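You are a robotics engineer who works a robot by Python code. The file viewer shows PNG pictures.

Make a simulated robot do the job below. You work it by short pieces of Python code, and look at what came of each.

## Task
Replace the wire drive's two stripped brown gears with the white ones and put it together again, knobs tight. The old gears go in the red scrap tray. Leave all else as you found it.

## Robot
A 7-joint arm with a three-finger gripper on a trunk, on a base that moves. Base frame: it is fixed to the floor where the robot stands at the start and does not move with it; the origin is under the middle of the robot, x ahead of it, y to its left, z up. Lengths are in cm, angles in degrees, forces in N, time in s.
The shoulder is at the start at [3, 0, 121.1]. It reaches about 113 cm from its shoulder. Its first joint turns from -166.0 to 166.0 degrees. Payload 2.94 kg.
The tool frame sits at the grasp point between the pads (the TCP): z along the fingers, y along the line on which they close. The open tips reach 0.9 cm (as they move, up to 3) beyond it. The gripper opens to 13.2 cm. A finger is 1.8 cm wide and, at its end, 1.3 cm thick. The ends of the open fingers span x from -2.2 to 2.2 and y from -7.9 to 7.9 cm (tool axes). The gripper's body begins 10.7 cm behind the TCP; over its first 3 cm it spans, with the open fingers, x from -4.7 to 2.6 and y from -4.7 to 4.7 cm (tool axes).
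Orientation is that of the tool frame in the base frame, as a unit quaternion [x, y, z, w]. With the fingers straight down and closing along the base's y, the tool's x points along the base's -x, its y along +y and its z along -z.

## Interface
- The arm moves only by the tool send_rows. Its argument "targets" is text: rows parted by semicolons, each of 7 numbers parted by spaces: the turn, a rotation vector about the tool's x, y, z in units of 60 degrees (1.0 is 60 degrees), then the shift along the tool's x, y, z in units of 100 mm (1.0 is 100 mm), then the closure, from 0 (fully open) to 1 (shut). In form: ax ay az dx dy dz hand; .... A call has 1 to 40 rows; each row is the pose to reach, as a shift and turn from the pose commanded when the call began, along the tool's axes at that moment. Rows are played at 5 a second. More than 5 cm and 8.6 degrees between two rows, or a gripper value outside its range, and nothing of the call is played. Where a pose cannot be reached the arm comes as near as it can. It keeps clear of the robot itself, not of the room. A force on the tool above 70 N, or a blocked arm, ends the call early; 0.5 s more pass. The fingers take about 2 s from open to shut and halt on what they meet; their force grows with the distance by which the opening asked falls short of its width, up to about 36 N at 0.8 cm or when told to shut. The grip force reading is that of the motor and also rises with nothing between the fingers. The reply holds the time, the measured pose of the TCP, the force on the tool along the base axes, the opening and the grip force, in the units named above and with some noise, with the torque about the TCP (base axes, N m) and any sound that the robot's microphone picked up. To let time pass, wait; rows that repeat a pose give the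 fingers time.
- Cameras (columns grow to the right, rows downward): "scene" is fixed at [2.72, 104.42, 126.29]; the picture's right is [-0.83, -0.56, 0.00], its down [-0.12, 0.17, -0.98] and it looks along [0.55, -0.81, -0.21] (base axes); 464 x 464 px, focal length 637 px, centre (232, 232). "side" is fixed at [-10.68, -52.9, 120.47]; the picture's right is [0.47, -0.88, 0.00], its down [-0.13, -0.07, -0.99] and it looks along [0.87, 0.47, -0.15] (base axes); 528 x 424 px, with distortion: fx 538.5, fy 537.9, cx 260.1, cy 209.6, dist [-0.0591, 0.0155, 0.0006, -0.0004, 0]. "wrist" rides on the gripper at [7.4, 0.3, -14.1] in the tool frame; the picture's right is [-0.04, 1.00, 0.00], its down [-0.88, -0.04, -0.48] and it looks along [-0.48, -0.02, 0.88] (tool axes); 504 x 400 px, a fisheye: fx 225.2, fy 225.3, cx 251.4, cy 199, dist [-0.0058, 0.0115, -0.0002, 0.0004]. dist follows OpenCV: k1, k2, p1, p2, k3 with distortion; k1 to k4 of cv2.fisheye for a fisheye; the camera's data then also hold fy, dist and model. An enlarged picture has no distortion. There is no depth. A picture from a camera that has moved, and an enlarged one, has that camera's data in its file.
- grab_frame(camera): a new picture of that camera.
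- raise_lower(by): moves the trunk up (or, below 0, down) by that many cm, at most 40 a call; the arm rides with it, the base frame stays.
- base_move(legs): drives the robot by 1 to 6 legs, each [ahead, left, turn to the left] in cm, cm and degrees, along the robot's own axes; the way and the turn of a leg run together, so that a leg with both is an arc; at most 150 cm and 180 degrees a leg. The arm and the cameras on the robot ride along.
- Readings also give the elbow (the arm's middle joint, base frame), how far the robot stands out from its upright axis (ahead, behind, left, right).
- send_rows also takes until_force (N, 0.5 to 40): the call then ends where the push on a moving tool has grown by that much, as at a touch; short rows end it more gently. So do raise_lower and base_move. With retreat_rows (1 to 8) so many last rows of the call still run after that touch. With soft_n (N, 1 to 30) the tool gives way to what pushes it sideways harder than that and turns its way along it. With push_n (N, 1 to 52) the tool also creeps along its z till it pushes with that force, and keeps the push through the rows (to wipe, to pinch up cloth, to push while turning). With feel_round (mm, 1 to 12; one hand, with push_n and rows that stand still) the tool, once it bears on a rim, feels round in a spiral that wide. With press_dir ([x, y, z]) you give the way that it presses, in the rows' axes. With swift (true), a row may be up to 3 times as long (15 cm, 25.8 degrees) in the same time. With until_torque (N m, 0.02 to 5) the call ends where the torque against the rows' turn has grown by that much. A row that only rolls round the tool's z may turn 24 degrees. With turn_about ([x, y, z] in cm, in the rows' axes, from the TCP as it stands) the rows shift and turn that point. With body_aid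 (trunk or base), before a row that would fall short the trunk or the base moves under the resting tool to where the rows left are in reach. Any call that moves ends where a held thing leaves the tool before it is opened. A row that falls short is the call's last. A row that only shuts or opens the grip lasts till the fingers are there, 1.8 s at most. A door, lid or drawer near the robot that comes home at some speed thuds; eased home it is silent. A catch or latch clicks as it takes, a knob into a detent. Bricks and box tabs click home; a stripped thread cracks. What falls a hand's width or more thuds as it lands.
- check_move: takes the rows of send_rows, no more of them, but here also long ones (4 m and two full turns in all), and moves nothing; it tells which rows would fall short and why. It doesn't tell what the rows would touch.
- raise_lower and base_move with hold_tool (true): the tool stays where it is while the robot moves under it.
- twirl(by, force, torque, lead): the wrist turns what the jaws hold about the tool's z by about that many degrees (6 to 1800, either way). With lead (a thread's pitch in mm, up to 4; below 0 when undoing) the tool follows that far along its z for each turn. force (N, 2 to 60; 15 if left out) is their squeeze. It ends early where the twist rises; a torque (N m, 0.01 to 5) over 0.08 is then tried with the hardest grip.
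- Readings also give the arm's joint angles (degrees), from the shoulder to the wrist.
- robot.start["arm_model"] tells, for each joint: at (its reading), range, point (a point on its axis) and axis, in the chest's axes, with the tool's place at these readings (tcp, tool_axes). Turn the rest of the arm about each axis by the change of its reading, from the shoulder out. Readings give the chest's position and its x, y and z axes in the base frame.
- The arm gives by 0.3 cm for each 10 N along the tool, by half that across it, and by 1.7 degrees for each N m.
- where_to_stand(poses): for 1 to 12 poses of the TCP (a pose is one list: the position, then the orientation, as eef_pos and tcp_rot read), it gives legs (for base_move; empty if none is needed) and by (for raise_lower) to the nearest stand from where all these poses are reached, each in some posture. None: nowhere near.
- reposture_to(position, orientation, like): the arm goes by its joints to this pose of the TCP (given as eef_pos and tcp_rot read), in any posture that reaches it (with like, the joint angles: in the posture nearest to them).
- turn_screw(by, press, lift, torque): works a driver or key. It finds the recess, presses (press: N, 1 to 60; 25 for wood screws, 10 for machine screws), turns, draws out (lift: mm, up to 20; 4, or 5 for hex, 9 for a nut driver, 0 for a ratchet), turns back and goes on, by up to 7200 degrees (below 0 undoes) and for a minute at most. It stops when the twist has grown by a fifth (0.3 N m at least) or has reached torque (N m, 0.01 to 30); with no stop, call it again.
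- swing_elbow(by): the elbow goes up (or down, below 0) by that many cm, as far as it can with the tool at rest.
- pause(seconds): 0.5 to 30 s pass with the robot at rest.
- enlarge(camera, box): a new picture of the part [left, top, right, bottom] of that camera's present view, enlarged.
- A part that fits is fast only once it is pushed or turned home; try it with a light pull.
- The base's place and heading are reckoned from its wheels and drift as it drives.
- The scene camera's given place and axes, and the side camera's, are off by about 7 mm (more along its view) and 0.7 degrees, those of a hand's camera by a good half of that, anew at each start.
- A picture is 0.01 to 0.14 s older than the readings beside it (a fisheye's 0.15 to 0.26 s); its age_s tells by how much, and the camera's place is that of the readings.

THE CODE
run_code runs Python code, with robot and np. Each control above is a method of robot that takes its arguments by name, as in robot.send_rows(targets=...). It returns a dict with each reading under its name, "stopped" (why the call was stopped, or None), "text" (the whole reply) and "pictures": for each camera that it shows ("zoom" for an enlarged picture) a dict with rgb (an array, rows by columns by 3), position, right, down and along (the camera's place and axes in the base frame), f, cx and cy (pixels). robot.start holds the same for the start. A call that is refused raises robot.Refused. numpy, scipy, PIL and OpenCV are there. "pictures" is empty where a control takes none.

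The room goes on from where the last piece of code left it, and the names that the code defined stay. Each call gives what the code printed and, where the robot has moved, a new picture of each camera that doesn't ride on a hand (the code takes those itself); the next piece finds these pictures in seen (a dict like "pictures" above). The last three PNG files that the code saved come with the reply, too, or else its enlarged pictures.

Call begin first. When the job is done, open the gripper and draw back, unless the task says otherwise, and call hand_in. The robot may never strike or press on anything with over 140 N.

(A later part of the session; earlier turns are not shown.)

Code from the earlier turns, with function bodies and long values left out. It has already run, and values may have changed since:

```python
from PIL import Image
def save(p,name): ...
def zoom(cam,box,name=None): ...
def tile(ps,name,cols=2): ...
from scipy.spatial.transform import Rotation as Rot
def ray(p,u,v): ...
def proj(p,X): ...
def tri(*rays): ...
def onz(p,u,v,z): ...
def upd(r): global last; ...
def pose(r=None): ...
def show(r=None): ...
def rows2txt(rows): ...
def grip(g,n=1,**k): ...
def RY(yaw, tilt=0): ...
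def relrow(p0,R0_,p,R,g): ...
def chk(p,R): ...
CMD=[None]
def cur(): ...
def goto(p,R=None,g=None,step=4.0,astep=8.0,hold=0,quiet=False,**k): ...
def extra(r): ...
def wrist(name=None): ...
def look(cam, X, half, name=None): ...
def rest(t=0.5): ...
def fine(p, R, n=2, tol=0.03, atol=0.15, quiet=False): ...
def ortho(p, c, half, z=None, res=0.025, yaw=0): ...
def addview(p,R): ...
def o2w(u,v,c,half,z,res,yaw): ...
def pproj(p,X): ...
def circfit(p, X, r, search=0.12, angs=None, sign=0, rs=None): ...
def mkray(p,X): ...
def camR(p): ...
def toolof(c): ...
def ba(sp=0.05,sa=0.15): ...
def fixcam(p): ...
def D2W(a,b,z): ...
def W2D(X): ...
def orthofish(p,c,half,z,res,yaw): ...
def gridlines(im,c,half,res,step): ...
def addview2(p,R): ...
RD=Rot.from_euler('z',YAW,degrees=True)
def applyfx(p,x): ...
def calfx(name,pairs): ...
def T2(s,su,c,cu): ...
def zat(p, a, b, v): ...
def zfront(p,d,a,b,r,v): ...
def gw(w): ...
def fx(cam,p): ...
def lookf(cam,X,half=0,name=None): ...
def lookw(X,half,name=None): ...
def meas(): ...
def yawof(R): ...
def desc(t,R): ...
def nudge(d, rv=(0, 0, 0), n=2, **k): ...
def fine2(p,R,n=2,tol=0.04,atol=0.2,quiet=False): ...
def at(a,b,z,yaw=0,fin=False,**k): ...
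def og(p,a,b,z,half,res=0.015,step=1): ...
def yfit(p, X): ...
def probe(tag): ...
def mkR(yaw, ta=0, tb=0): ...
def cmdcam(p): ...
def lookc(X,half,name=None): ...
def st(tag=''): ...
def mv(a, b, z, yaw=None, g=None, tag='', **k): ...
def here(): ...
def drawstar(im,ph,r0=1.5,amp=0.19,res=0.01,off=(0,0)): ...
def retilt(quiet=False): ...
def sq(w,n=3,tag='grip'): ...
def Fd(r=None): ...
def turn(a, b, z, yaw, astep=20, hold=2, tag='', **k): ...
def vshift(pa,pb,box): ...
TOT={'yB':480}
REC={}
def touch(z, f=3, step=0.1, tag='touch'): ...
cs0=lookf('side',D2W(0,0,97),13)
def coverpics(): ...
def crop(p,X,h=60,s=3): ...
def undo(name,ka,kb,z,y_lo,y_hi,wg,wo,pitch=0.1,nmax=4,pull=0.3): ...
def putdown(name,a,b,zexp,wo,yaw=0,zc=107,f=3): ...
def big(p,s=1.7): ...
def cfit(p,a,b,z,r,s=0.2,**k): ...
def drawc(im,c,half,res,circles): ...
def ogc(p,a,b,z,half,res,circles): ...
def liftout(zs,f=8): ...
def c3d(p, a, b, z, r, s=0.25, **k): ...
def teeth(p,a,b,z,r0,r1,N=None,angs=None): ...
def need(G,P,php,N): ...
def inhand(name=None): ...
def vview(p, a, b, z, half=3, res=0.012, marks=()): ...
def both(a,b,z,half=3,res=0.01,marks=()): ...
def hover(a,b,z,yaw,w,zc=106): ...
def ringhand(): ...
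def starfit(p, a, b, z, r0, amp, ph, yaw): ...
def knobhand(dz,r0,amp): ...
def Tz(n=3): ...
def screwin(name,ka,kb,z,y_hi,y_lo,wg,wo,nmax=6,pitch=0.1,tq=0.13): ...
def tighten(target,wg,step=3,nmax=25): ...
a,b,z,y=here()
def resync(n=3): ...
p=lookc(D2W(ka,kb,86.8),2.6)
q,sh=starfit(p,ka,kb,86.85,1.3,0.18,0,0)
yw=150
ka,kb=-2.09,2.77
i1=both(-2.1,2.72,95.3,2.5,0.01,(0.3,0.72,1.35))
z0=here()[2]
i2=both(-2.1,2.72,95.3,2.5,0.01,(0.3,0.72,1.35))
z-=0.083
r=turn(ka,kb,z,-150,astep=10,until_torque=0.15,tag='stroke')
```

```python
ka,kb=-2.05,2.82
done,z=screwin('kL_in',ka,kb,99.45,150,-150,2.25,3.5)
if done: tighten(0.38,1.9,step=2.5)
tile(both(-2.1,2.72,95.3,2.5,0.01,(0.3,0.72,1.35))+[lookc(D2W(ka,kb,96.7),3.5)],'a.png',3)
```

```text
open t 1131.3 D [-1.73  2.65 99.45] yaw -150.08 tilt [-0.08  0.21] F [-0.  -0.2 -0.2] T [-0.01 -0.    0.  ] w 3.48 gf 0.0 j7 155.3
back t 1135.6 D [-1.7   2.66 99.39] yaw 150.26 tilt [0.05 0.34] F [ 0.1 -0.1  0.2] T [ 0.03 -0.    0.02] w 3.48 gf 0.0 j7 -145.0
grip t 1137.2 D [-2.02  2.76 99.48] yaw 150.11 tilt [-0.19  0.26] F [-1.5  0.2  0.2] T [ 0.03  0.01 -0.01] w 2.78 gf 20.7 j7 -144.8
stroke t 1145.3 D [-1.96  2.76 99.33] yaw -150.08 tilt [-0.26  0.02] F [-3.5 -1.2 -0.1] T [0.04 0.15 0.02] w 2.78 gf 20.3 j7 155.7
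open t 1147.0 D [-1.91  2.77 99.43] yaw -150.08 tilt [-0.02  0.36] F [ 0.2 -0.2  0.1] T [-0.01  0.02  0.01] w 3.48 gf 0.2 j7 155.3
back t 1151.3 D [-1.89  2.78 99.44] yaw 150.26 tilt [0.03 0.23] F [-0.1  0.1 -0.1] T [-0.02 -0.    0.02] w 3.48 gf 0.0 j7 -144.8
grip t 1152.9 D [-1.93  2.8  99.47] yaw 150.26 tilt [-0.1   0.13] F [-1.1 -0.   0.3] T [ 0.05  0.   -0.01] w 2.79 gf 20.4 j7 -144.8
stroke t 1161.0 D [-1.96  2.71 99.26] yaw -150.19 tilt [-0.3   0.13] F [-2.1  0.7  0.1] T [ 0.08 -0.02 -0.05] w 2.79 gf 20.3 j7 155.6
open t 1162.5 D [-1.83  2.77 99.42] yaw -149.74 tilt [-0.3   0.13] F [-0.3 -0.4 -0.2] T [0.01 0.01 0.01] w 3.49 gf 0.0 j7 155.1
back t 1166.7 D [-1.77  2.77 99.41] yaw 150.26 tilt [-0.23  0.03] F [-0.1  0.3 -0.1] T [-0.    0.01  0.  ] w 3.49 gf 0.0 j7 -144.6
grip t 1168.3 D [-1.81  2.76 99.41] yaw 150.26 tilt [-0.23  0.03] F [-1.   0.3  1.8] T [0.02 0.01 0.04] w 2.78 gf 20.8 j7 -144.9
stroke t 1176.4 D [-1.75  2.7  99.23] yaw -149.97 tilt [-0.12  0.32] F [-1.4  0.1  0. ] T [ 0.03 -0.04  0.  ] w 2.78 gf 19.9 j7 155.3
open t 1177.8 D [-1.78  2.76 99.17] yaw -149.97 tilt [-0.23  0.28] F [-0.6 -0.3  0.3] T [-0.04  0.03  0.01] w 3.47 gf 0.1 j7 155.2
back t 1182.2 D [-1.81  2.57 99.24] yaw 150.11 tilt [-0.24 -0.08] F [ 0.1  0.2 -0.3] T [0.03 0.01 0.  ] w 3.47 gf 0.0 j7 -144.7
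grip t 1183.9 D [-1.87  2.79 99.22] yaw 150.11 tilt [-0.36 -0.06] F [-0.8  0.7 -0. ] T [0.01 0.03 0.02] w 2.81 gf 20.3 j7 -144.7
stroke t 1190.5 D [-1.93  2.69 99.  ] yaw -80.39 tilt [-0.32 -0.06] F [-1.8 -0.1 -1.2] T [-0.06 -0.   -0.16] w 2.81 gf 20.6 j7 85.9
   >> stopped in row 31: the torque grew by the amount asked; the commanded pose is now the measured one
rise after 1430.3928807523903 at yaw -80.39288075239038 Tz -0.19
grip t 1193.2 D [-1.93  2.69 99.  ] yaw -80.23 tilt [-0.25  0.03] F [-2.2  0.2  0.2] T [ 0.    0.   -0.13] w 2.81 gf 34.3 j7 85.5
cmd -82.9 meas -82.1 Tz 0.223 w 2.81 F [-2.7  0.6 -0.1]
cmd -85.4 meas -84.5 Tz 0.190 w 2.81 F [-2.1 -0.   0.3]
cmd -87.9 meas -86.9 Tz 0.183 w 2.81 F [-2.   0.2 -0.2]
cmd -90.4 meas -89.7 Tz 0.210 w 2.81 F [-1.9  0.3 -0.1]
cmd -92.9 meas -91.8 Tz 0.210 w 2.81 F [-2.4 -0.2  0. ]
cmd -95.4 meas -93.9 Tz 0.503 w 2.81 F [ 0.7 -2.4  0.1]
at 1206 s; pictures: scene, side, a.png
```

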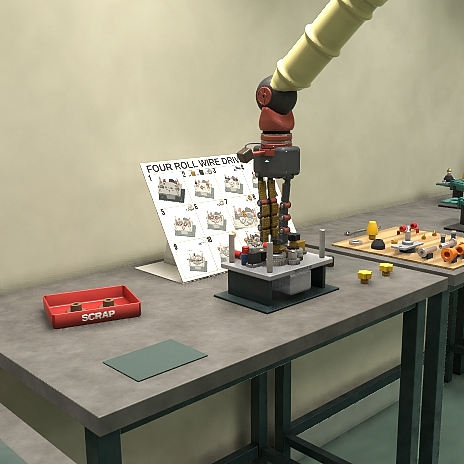

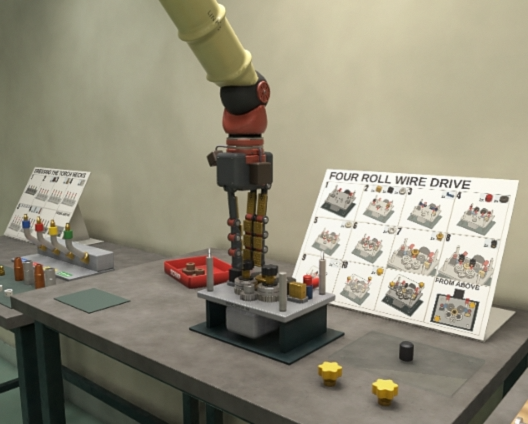

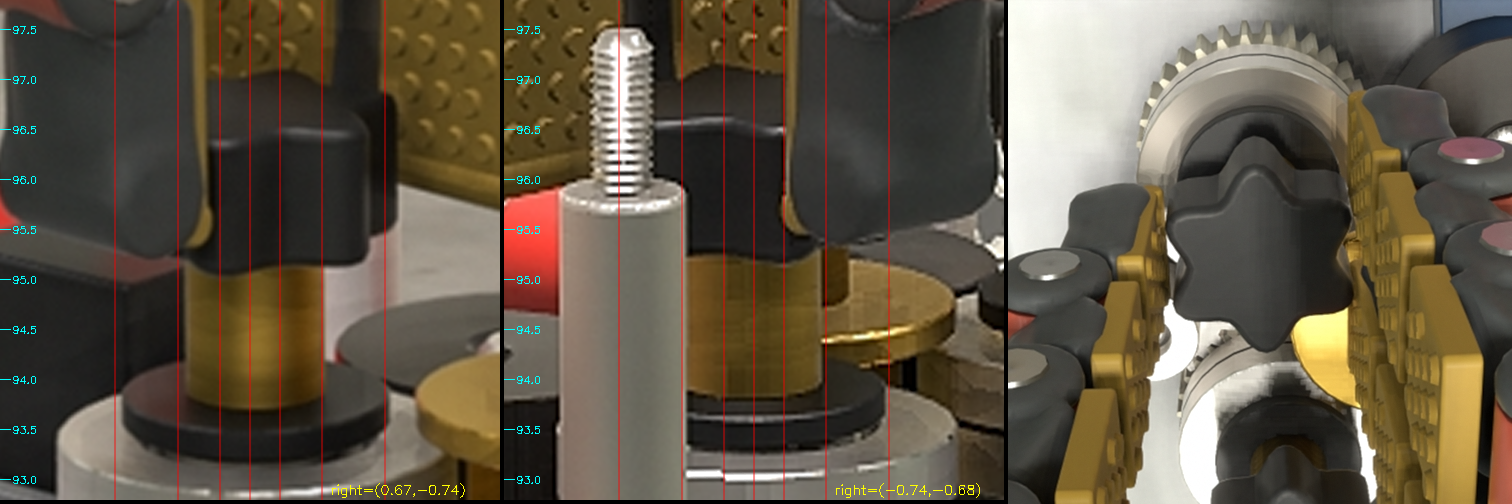

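```python
sq(3.6,1,'open'); a,b,z,y=here(); r=mv(a,b,101,step=0.5,until_force=4); assert not r['stopped']
resync()
mv(7.5,0,105,0,g=gw(8)); mv(7.5,0,103.5); rest(); qC2=lookc(D2W(0,0,94),7)
tile([og(REC['open']['qC'],0,0,93.3,7,0.02),og(qC2,0,0,93.3,7,0.02)],'a.png')
s1=lookf('side',D2W(0,0,94)); s2=lookf('scene',D2W(0,0,94)); tile([REC['open']['s1'],s1,REC['open']['s2'],s2],'b.png')
ka,kb=5,-24.5
hover(ka,kb,90.2,0,3.8)
p=lookc(D2W(ka,kb,86.5),2.5); print(desc(*p['tool'])); f1=cfit(p,ka,kb,86.7,0.79,0.25); print(f1)
cw=[lookc(D2W(ka+a,kb+b,84.1),3) for a,b in ((-6,8.7),(-6,-8.7))]
tile([ogc(p,ka,kb,86.7,2,0.01,[(*f1[0][:2],f1[1])])]+[og(w,ka+a,kb+b,84.1,2.5,0.0125) for w,(a,b) in zip(cw,((-6,8.7),(-6,-8.7)))],'c.png',3)
```

```text
open t 1207.7 D [-2.03  2.8  99.06] yaw -95.05 tilt [-0.26  0.23] F [ 0.4 -0.1  0. ] T [0.02 0.01 0.01] w 3.56 gf 0.1 j7 100.4
 t 1209.0 D [ -2.03   2.83 100.98] yaw -95.05 tilt [-0.26  0.23] F [ 0.3 -0.9 -0.6] T [ 0.02 -0.02  0.  ] w 3.56 gf 0.0 j7 100.4
 t 1209.5 D [ -2.01   2.71 101.53] yaw -95.05 tilt [-0.26  0.23] F [-0.   0.5 -0.3] T [-0.01 -0.01 -0.02] w 3.56 gf 0.1 j7 100.4
 t 1210.1 D [ -1.92   2.66 102.06] yaw -95.05 tilt [-0.26  0.23] F [ 0.8 -0.2 -0.1] T [-0.03  0.01  0.  ] w 3.56 gf 0.1 j7 100.4
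 t 1210.9 D [ -2.     2.72 102.69] yaw -95.05 tilt [-0.26  0.23] F [0.  0.9 0.2] T [0.03 0.04 0.02] w 3.56 gf 0.1 j7 100.4
resync [-0.05  0.01 -0.11] [0.22 0.21 0.36]
 t 1213.7 D [  7.64  -0.17 105.15] yaw 0.14 tilt [-0.1  -0.13] F [-0.4 -0.1 -0.5] T [-0.02 -0.01  0.02] w 7.98 gf 0.1 j7 2.8
 t 1214.8 D [  7.65  -0.14 103.65] yaw -0.09 tilt [ 0.02 -0.23] F [0.  0.7 0.4] T [-0.02  0.01  0.05] w 7.98 gf 0.1 j7 3.0
 t 1216.7 D [  7.53  -0.08 106.2 ] yaw -0.09 tilt [ 0.02 -0.23] F [ 0.4  0.4 -0.4] T [0.01 0.01 0.  ] w 7.98 gf 0.0 j7 3.0
 t 1218.7 D [  5.1  -24.49 106.07] yaw 0.03 tilt [-0.02  0.23] F [-0.1 -0.1  0.8] T [ 0.01 -0.01  0.02] w 3.79 gf 0.1 j7 -16.3
 t 1220.0 D [  5.19 -24.72  93.08] yaw 0.03 tilt [-0.14  0.22] F [ 0.  -0.5 -0.5] T [ 0.05 -0.04  0.04] w 3.79 gf 0.1 j7 -16.3
 t 1220.6 D [  5.14 -24.74  91.44] yaw -0.09 tilt [0. 0.] F [ 1.1 -0.8  0.1] T [ 0.   -0.01  0.01] w 3.79 gf 0.1 j7 -16.1
 t 1221.9 D [  5.13 -24.65  90.14] yaw -0.09 tilt [0. 0.] F [-0.2  0.4 -0.8] T [0.02 0.   0.01] w 3.79 gf 0.2 j7 -16.1
D [  5.12 -24.67  90.26] yaw -0.03 tilt [ 0.03 -0.01]
(array([  4.94, -24.36,  86.7 ]), np.float64(0.765), np.float64(1.0))
at 1222 s; pictures: scene, side, a.png, b.png, c.png
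```

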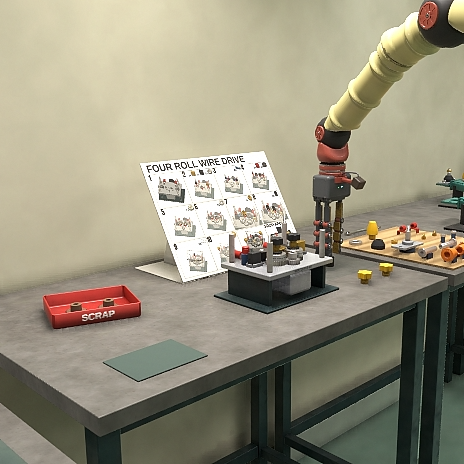

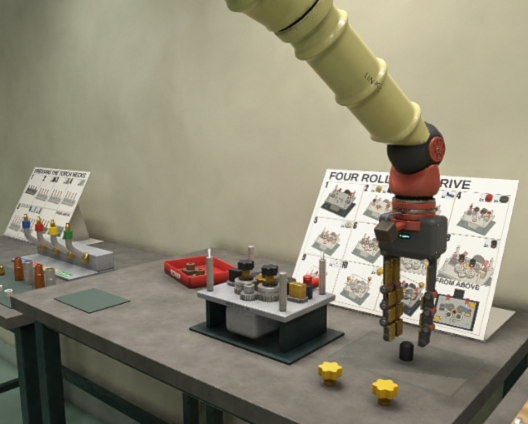

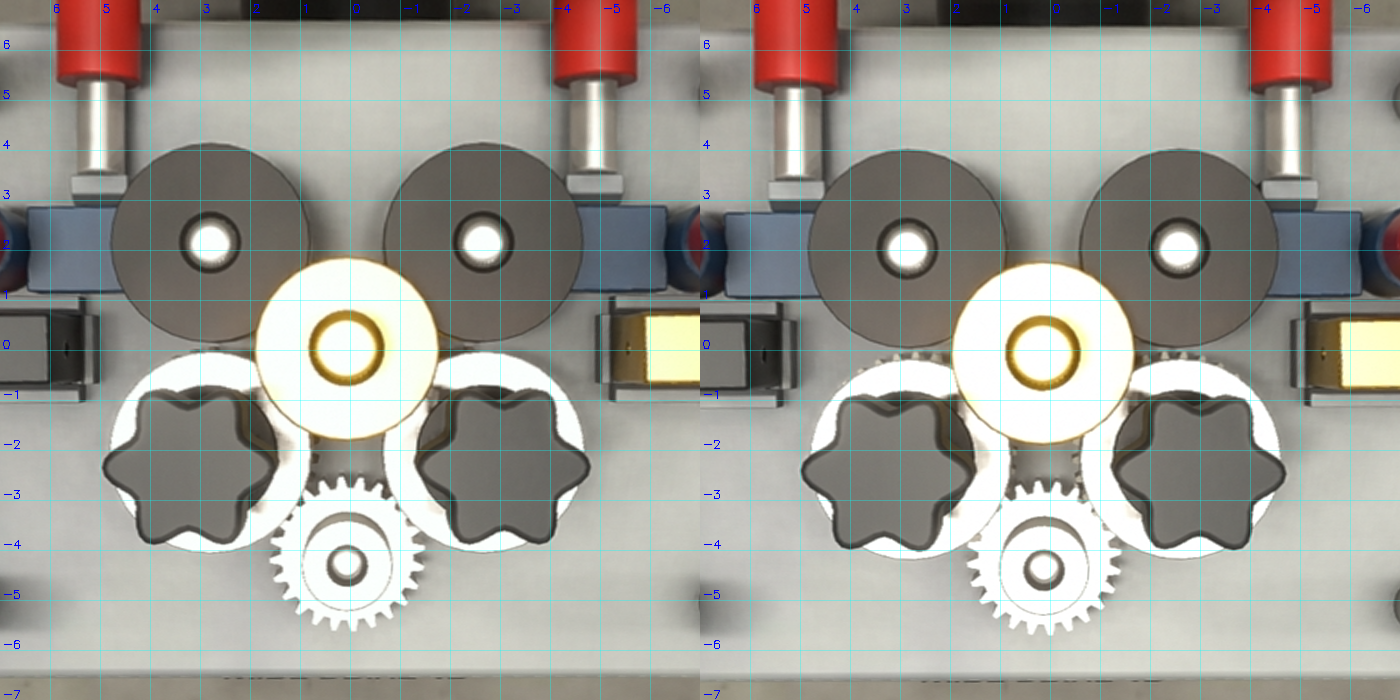

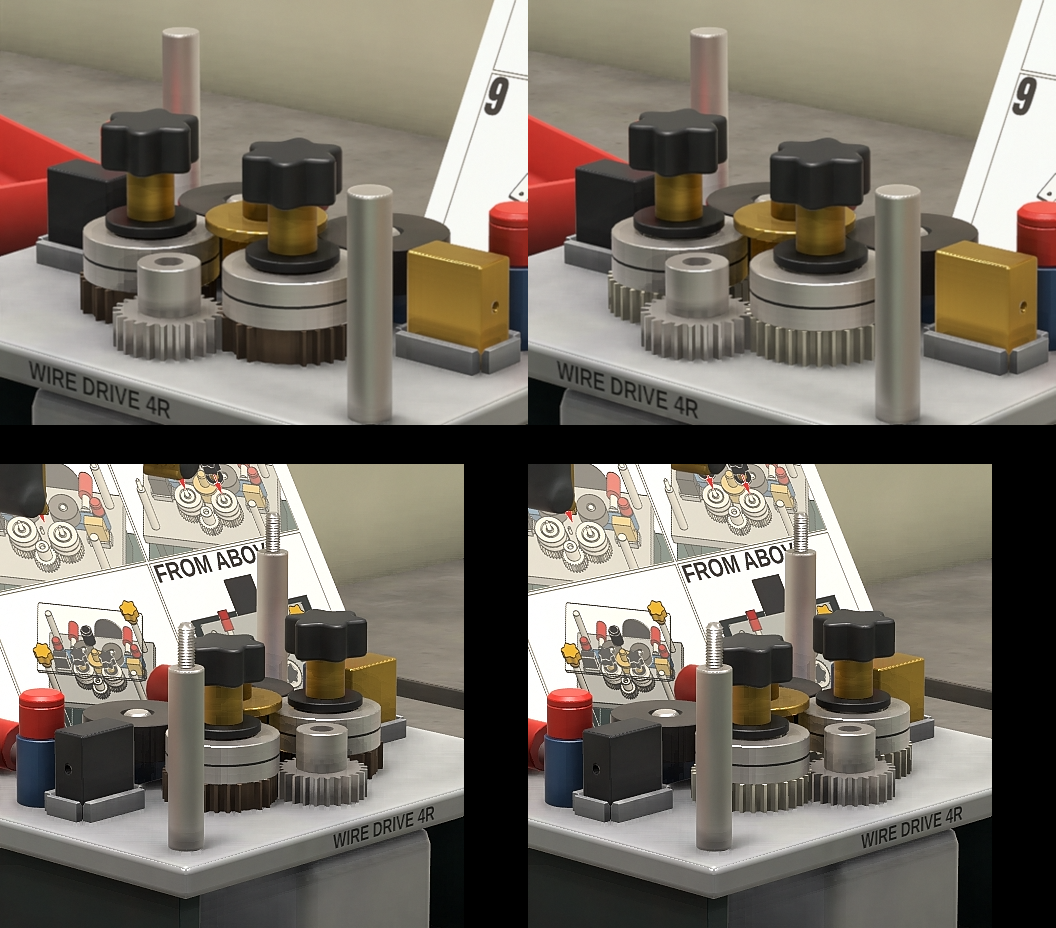

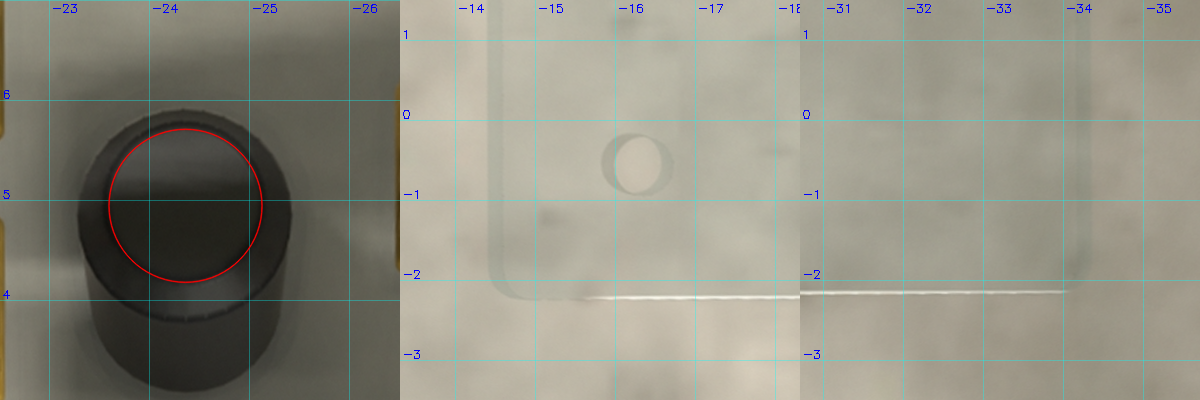

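```python
ka,kb=4.96,-24.39
r=mv(ka,kb,87.6,step=0.2,until_force=4); assert not r['stopped']
sq(1.4); liftout((88.0,90)); mv(ka,kb,106,step=2.5)
ka,kb=0.0,0.08
mv(ka,kb,106,0,step=2.5); mv(ka,kb,104.5); retilt(); mv(ka,kb,103.8,0); mv(ka,kb,103.25,step=0.2,until_force=3); rest(); print(desc(*meas()))
def covercheck(name):
    cp=coverpics(); hs=[(-5.5,8.21),(-5.5,8.21),(5.5,-8.21),(5.5,-8.21)]
    def enh(im):
        return im
    tile([vview(p,a,b,98.9,1.3,0.007,(0.4,)) for p,(a,b) in zip(REC['cover']['hover']+cp,hs+hs)],name,4)
covercheck('a.png')
hw=[lookc(D2W(a,b,99.5),3) for a,b in ((-6,8.7),(-6,-8.7),(6,-8.7))]
tile([og(p,a,b,99.5,2.5,0.0125) for p,(a,b) in zip(hw,((-6,8.7),(-6,-8.7),(6,-8.7)))],'b.png',3)
```

```text
t 1225.6 D [  5.19 -24.65  87.75] yaw -0.09 tilt [0.11 0.01] F [ 0.1 -0.3  0.8] T [0.   0.04 0.  ] w 3.79 gf 0.1 j7 -16.0
grip t 1227.9 D [  5.18 -24.66  87.72] yaw -0.09 tilt [-0.13  0.1 ] F [0.1 0.1 0.2] T [-0.04 -0.06 -0.01] w 2.11 gf 26.4 j7 -16.0
 t 1229.5 D [  5.16 -24.53  88.06] yaw -0.09 tilt [-0.13  0.1 ] F [-0.1 -0.3 -1.3] T [ 0.03  0.02 -0.01] w 2.11 gf 26.7 j7 -16.1
 t 1232.1 D [  5.26 -24.5   90.05] yaw -0.09 tilt [-0.13  0.1 ] F [-0.  -0.  -1.5] T [ 0.01 -0.06  0.  ] w 2.11 gf 26.8 j7 -16.1
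 t 1234.1 D [  5.27 -24.51 106.15] yaw -0.09 tilt [-0.24  0.09] F [-0.2 -0.4 -1.2] T [-0.02 -0.    0.  ] w 2.11 gf 27.3 j7 -16.0
 t 1237.0 D [  0.19   0.09 106.1 ] yaw -0.09 tilt [-0.11 -0.01] F [-0.5  0.7 -2. ] T [-0.02 -0.   -0.01] w 2.11 gf 27.2 j7 3.1
 t 1237.7 D [  0.21  -0.01 104.42] yaw -0.09 tilt [-0.11 -0.01] F [-0.4  0.5  0.6] T [-0.01  0.01  0.  ] w 2.11 gf 27.8 j7 3.1
meas D [  0.19  -0.01 104.59] yaw -0.06 tilt [-0.13 -0.03]
 t 1238.3 D [  0.06   0.   103.9 ] yaw -0.09 tilt [-0.11 -0.01] F [ 0.7  1.1 -2.1] T [-0.    0.01  0.05] w 2.11 gf 27.4 j7 3.1
 t 1239.3 D [  0.15  -0.11 103.29] yaw -0.09 tilt [-0.11 -0.01] F [-0.4 -0.4 -1.8] T [ 0.    0.03 -0.01] w 2.11 gf 27.4 j7 3.1
D [  0.03  -0.02 103.31] yaw -0.08 tilt [-0.08  0.08]
at 1240 s; pictures: scene, side, a.png, b.png
```

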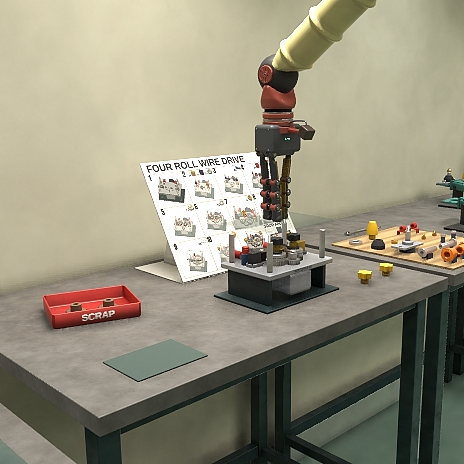

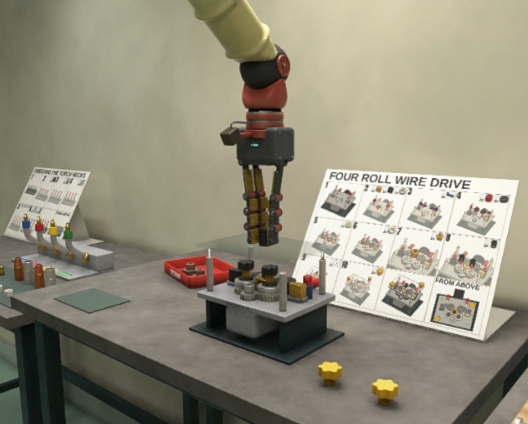

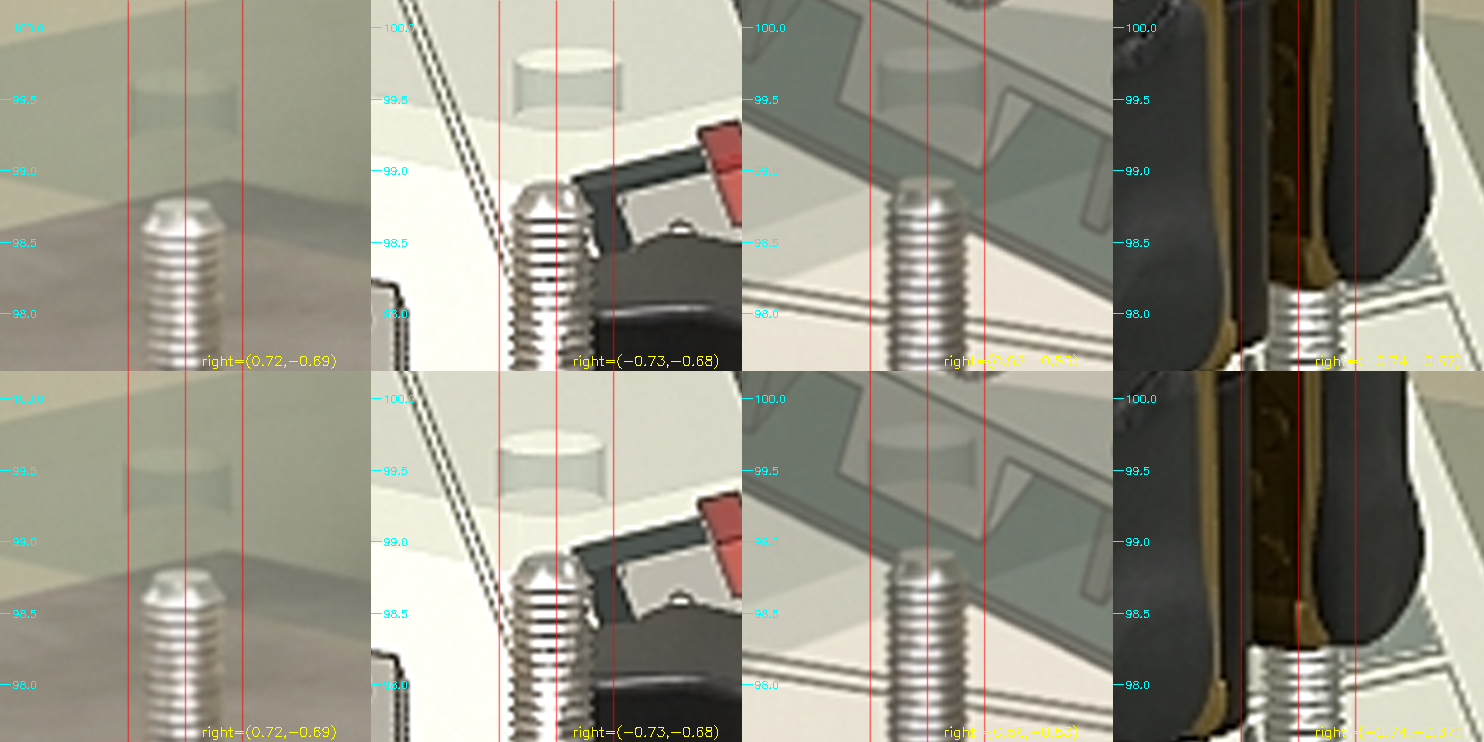

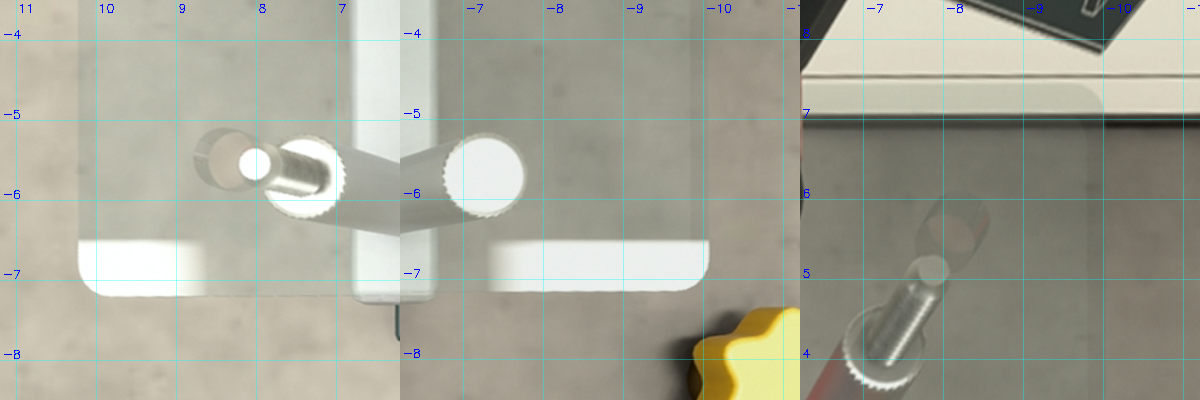

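```python
ka,kb=0.02,0.05
mv(ka,kb,103.2,step=0.1,until_force=3)
hit=touch(100.8,f=4); print(here())
cp=coverpics(); hs=[(-5.5,8.21),(-5.5,8.21),(5.5,-8.21),(5.5,-8.21)]
tile([vview(p,a,b,98,1.3,0.007,(0.4,)) for p,(a,b) in zip(cp,hs)],'a.png',4)
tile([cs0,lookf('side',D2W(0,0,97),13)],'b.png')
```

```text
t 1240.2 D [  0.14  -0.09 103.26] yaw -0.09 tilt [-0.11 -0.01] F [-0.1  0.4 -1.2] T [ 0.02  0.   -0.02] w 2.11 gf 27.3 j7 3.1
   >> stopped in row 22: the force on the tool changed by as much as was asked; the commanded pose now lies on the row's line, as far along as the tool got
touch t 1245.7 D [  0.2   -0.15 101.37] yaw 0.03 tilt [0.11 0.01] F [-0.  -0.1 -0.8] T [ 0.02 -0.04  0.02] w 2.11 gf 27.3 j7 3.1
(np.float64(0.019999999999995383), np.float64(0.04999999999999937), np.float64(101.33465925970431), np.float64(0.0))
at 1246 s; pictures: scene, side, a.png, b.png
```

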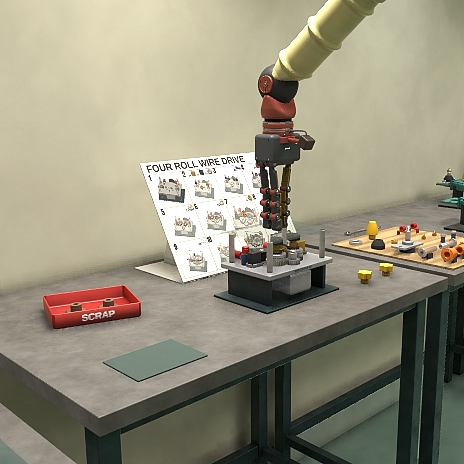

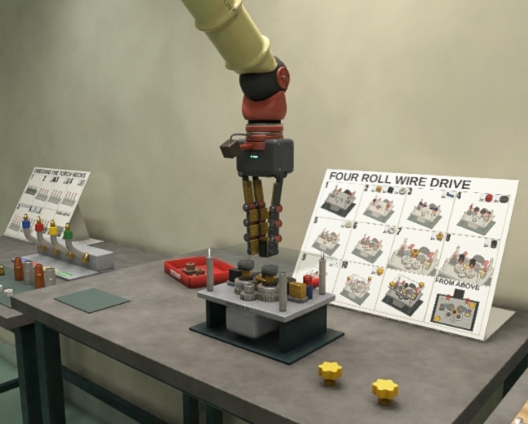

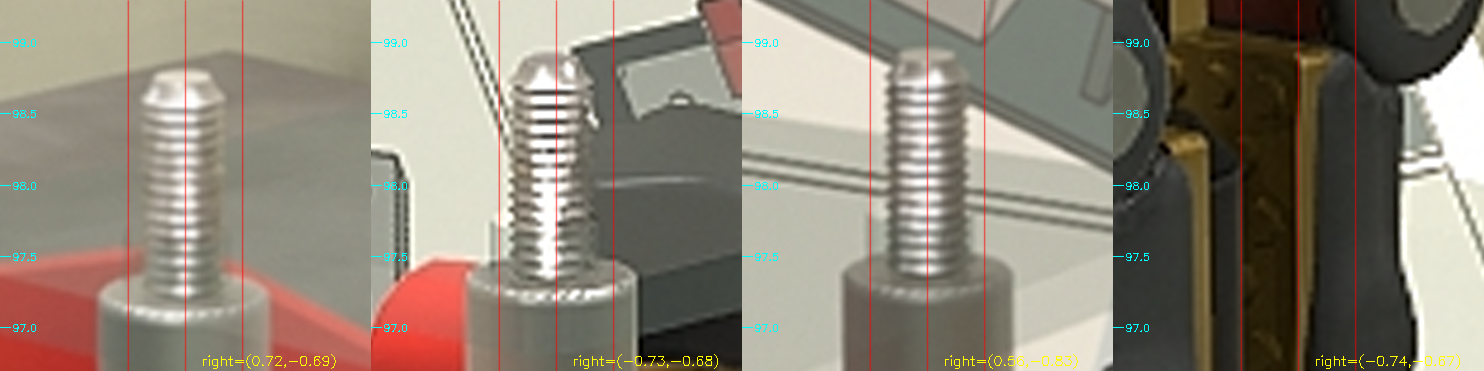

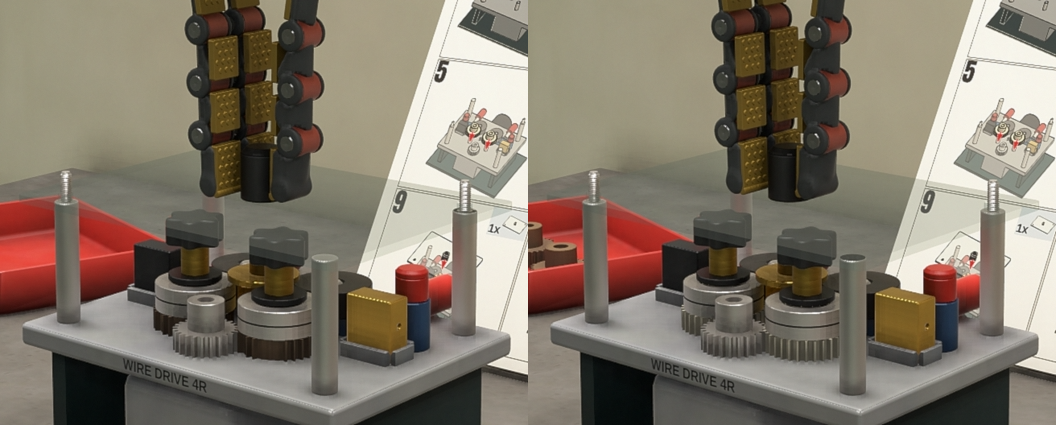

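```python
sq(3.8,1,'open'); r=mv(ka,kb,104.5,step=0.8,until_force=4); assert not r['stopped']
def pickyellow(a,b):
    hover(a,b,90.3,0,4.6,zc=108)
    p=lookc(D2W(a,b,86.3),2.8); q,sh=starfit(p,a,b,86.35,1.5,0.19,0,0); print(desc(*p['tool']),q,sh)
    im=drawstar(og(p,a,b,86.35,2.5,0.01),q[2],1.5,0.19,0.01,(q[0]-a,q[1]-b)); Image.fromarray(im).save('b.png')
    assert sh>0.6 and np.hypot(q[0]-a,q[1]-b)<0.45 and abs(q[2])<6
    mv(q[0],q[1]-0.02,90.0,q[2],step=0.3); r=mv(q[0],q[1]-0.02,87.55,step=0.2,until_force=3); assert not r['stopped']
    sq(2.6); liftout((87.9,89.5)); knobhand(1.2,1.5,0.19); mv(q[0],q[1],109,step=3)
pickyellow(-9,-19.4)
mv(-7,-5,109,75)
ka,kb=-5.55,8.3; yw=155.7
mv(ka,kb,108,yw); mv(ka,kb,105); retilt(); mv(ka,kb,103.9,yw); mv(ka,kb,103.1,step=0.3,until_force=3); rest(); print(desc(*meas()))
tile(both(-5.5,8.21,99.6,2.8,0.008,(0.3,0.9)),'a.png')
```

```text
open t 1247.1 D [  0.22  -0.18 101.35] yaw 0.03 tilt [0.11 0.01] F [-0.3 -0.3 -0.1] T [ 0.02 -0.02 -0.02] w 3.85 gf 0.1 j7 3.1
 t 1248.8 D [  0.14   0.02 104.57] yaw 0.03 tilt [0.11 0.01] F [-0.4  0.9  0. ] T [-0.02  0.02  0.01] w 3.85 gf 0.1 j7 3.1
 t 1250.0 D [  0.02  -0.01 108.04] yaw 0.03 tilt [0.11 0.01] F [ 0.3  0.7 -0.3] T [-0.01 -0.03  0.  ] w 3.85 gf 0.0 j7 3.1
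 t 1252.2 D [ -8.93 -19.73 108.09] yaw 0.03 tilt [-0.01  0.11] F [ 0.2  0.  -0.8] T [ 0.01  0.04 -0.02] w 4.54 gf 0.1 j7 -15.4
 t 1253.5 D [ -8.79 -19.67  93.18] yaw 0.03 tilt [-0.02  0.23] F [-0.  -0.7  0. ] T [-0.01 -0.01  0.01] w 4.54 gf 0.0 j7 -15.4
 t 1254.2 D [ -8.75 -19.57  91.55] yaw 0.03 tilt [0.09 0.24] F [ 0.  -0.5 -0.2] T [ 0.02  0.01 -0.02] w 4.54 gf 0.1 j7 -15.4
 t 1255.4 D [ -8.8  -19.59  90.33] yaw 0.03 tilt [0.09 0.24] F [ 0.9 -0.   0.6] T [ 0.02 -0.04  0.  ] w 4.54 gf 0.0 j7 -15.4
D [ -8.92 -19.5   90.35] yaw -0.01 tilt [-0.01  0.03] [ -9.08 -19.22   0.64] 0.859375
 t 1256.8 D [ -8.81 -19.46  90.05] yaw 0.72 tilt [ 0.01 -0.11] F [ 0.1 -0.4 -0.3] T [-0.04  0.02  0.  ] w 4.54 gf 0.0 j7 -15.8
 t 1259.9 D [ -8.94 -19.47  87.51] yaw 0.84 tilt [ 0.13 -0.1 ] F [-0.1  0.1  0. ] T [ 0.03 -0.01  0.01] w 4.54 gf 0.1 j7 -15.8
grip t 1262.0 D [ -8.97 -19.37  87.55] yaw 0.72 tilt [-0.11 -0.01] F [0.2 0.3 0. ] T [ 0.    0.   -0.03] w 3.18 gf 20.3 j7 -15.9
 t 1263.0 D [ -8.75 -19.43  87.81] yaw 0.72 tilt [-0.11 -0.01] F [0.2 0.1 0. ] T [ 0.02 -0.02  0.04] w 3.18 gf 20.1 j7 -15.9
 t 1265.2 D [ -8.85 -19.55  89.5 ] yaw 0.72 tilt [-0.11 -0.01] F [-0.2  0.   0.1] T [-0.01 -0.   -0.02] w 3.18 gf 20.5 j7 -15.9
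knob in hand [0.01 0.04] -0.2 0.796875
 t 1267.2 D [ -8.89 -19.43 108.84] yaw 0.84 tilt [ 0.13 -0.1 ] F [-0.  -0.3 -1.3] T [ 0.01 -0.02  0.02] w 3.18 gf 20.2 j7 -15.9
 t 1269.7 D [ -6.9   -4.95 109.13] yaw 75.13 tilt [0.33 0.15] F [-0.1 -0.3  0.3] T [ 0.02 -0.02  0.  ] w 3.18 gf 20.7 j7 -76.6
 t 1273.1 D [ -5.5    8.05 108.06] yaw 155.84 tilt [ 0.22 -0.14] F [-0.9 -0.1  0. ] T [-0.01 -0.03  0.01] w 3.18 gf 20.5 j7 -144.9
 t 1273.9 D [ -5.57   8.14 105.01] yaw 155.84 tilt [ 0.34 -0.04] F [-0.3 -0.4 -0.6] T [-0.02 -0.    0.  ] w 3.18 gf 20.1 j7 -144.8
meas D [ -5.68   8.13 104.95] yaw 155.70 tilt [ 0.38 -0.05]
 t 1274.6 D [ -5.51   8.17 103.89] yaw 155.84 tilt [ 0.1  -0.13] F [ 0.1  0.6 -0.2] T [ 0.02 -0.01 -0.01] w 3.18 gf 20.5 j7 -144.8
 t 1275.5 D [ -5.38   8.17 103.09] yaw 155.84 tilt [ 0.1  -0.13] F [0.  0.  0.3] T [-0.03 -0.02  0.02] w 3.18 gf 20.5 j7 -144.7
D [ -5.58   8.13 103.08] yaw 155.70 tilt [ 0.18 -0.09]
at 1276 s; pictures: scene, side, b.png, a.png
```

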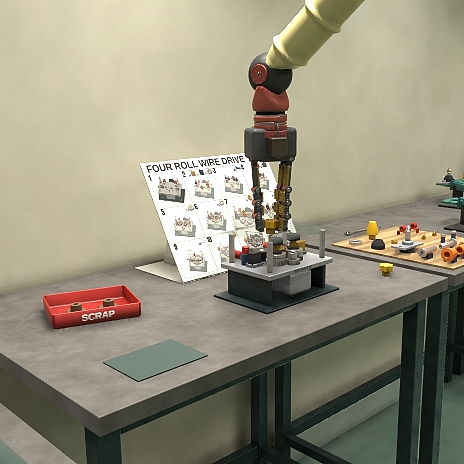

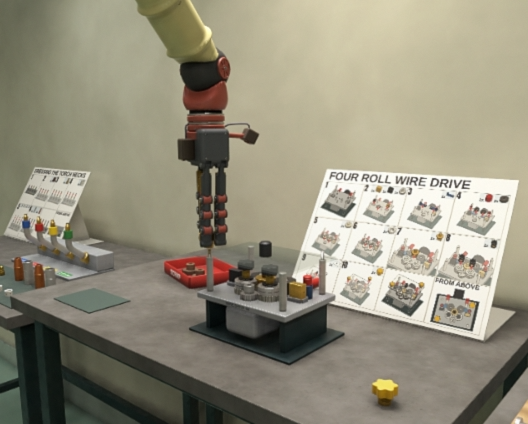

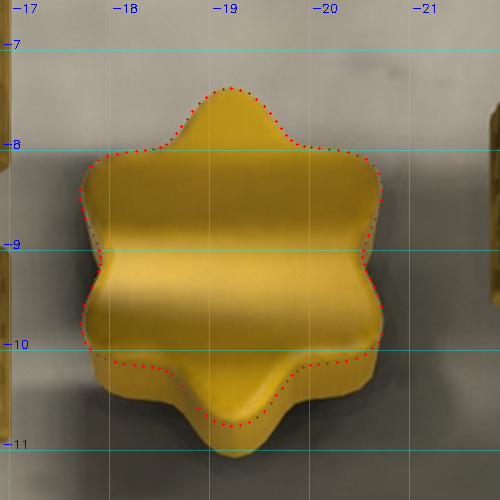

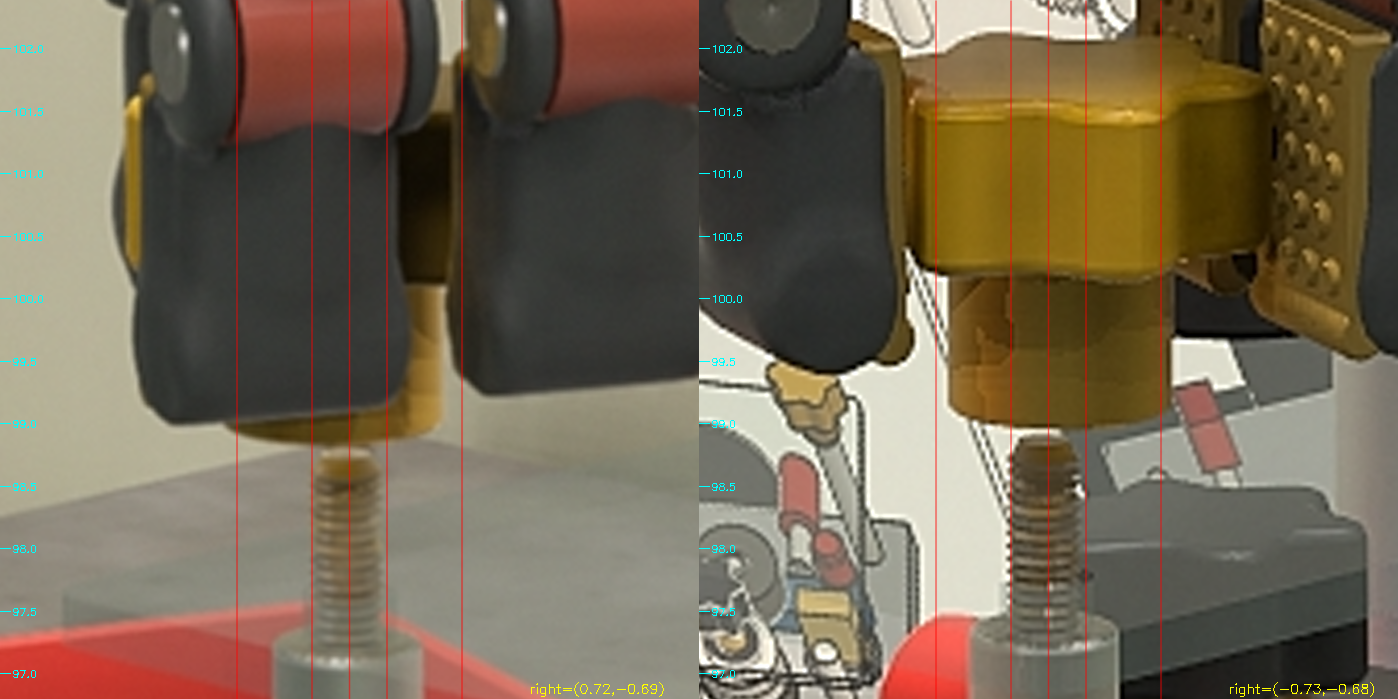

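```python
ka,kb=-5.37,8.3
mv(ka,kb,103.0,step=0.1,until_force=3); rest()
i1=both(-5.5,8.21,99.3,2.3,0.01,(0.3,0.9))
hit=touch(101.5,f=3); print(here()); z0=here()[2]
i2=both(-5.5,8.21,99.3,2.3,0.01,(0.3,0.9)); tile(i1+i2,'a.png')
assert 101.85<z0<102.35
z=z0-0.15; mv(ka,kb,z,hold=3,tag='push')
z-=0.083; r=turn(ka,kb,z,-144.3,astep=10,until_torque=0.15,tag='stroke')
TOT['yA_in']=155.7-here()[3]
if not r['stopped']:
    mv(ka,kb,z+0.45,hold=4,tag='pull'); f=Fd()[2]; mv(ka,kb,z+0.12,hold=3,tag='relax')
```

```text
t 1276.8 D [ -5.31   8.19 102.9 ] yaw 155.84 tilt [ 0.1  -0.13] F [-0.5  0.6 -0.4] T [-0.03  0.03 -0.04] w 3.18 gf 20.7 j7 -144.7
   >> stopped in row 10: the force on the tool changed by as much as was asked; the commanded pose now lies on the row's line, as far along as the tool got
touch t 1280.5 D [ -5.4    8.2  102.03] yaw 155.73 tilt [-0.14 -0.22] F [-0.4 -0.3  0.5] T [-0.01  0.09  0.  ] w 3.18 gf 20.8 j7 -144.7
(np.float64(-5.37), np.float64(8.300000000000002), np.float64(102.02674612797793), np.float64(155.7))
push t 1281.3 D [ -5.4    8.2  102.03] yaw 155.73 tilt [-0.14 -0.22] F [-1.4 -1.   1.6] T [-0.02  0.08 -0.01] w 3.18 gf 20.6 j7 -144.7
stroke t 1287.8 D [ -5.34   8.35 101.98] yaw -144.15 tilt [-0.41  0.07] F [-3.6  0.1  2.2] T [ 0.06 -0.04  0.03] w 3.18 gf 20.4 j7 154.9
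pull t 1288.9 D [ -5.34   8.35 101.98] yaw -144.26 tilt [-0.41  0.07] F [-2.8  0.5 -6.5] T [ 0.05 -0.02 -0.04] w 3.18 gf 20.2 j7 154.9
relax t 1289.8 D [ -5.33   8.35 101.98] yaw -144.15 tilt [-0.41  0.07] F [-3.6  0.9 -2.2] T [-0.01  0.1  -0.02] w 3.18 gf 19.9 j7 154.8
at 1290 s; pictures: scene, side, a.png
```

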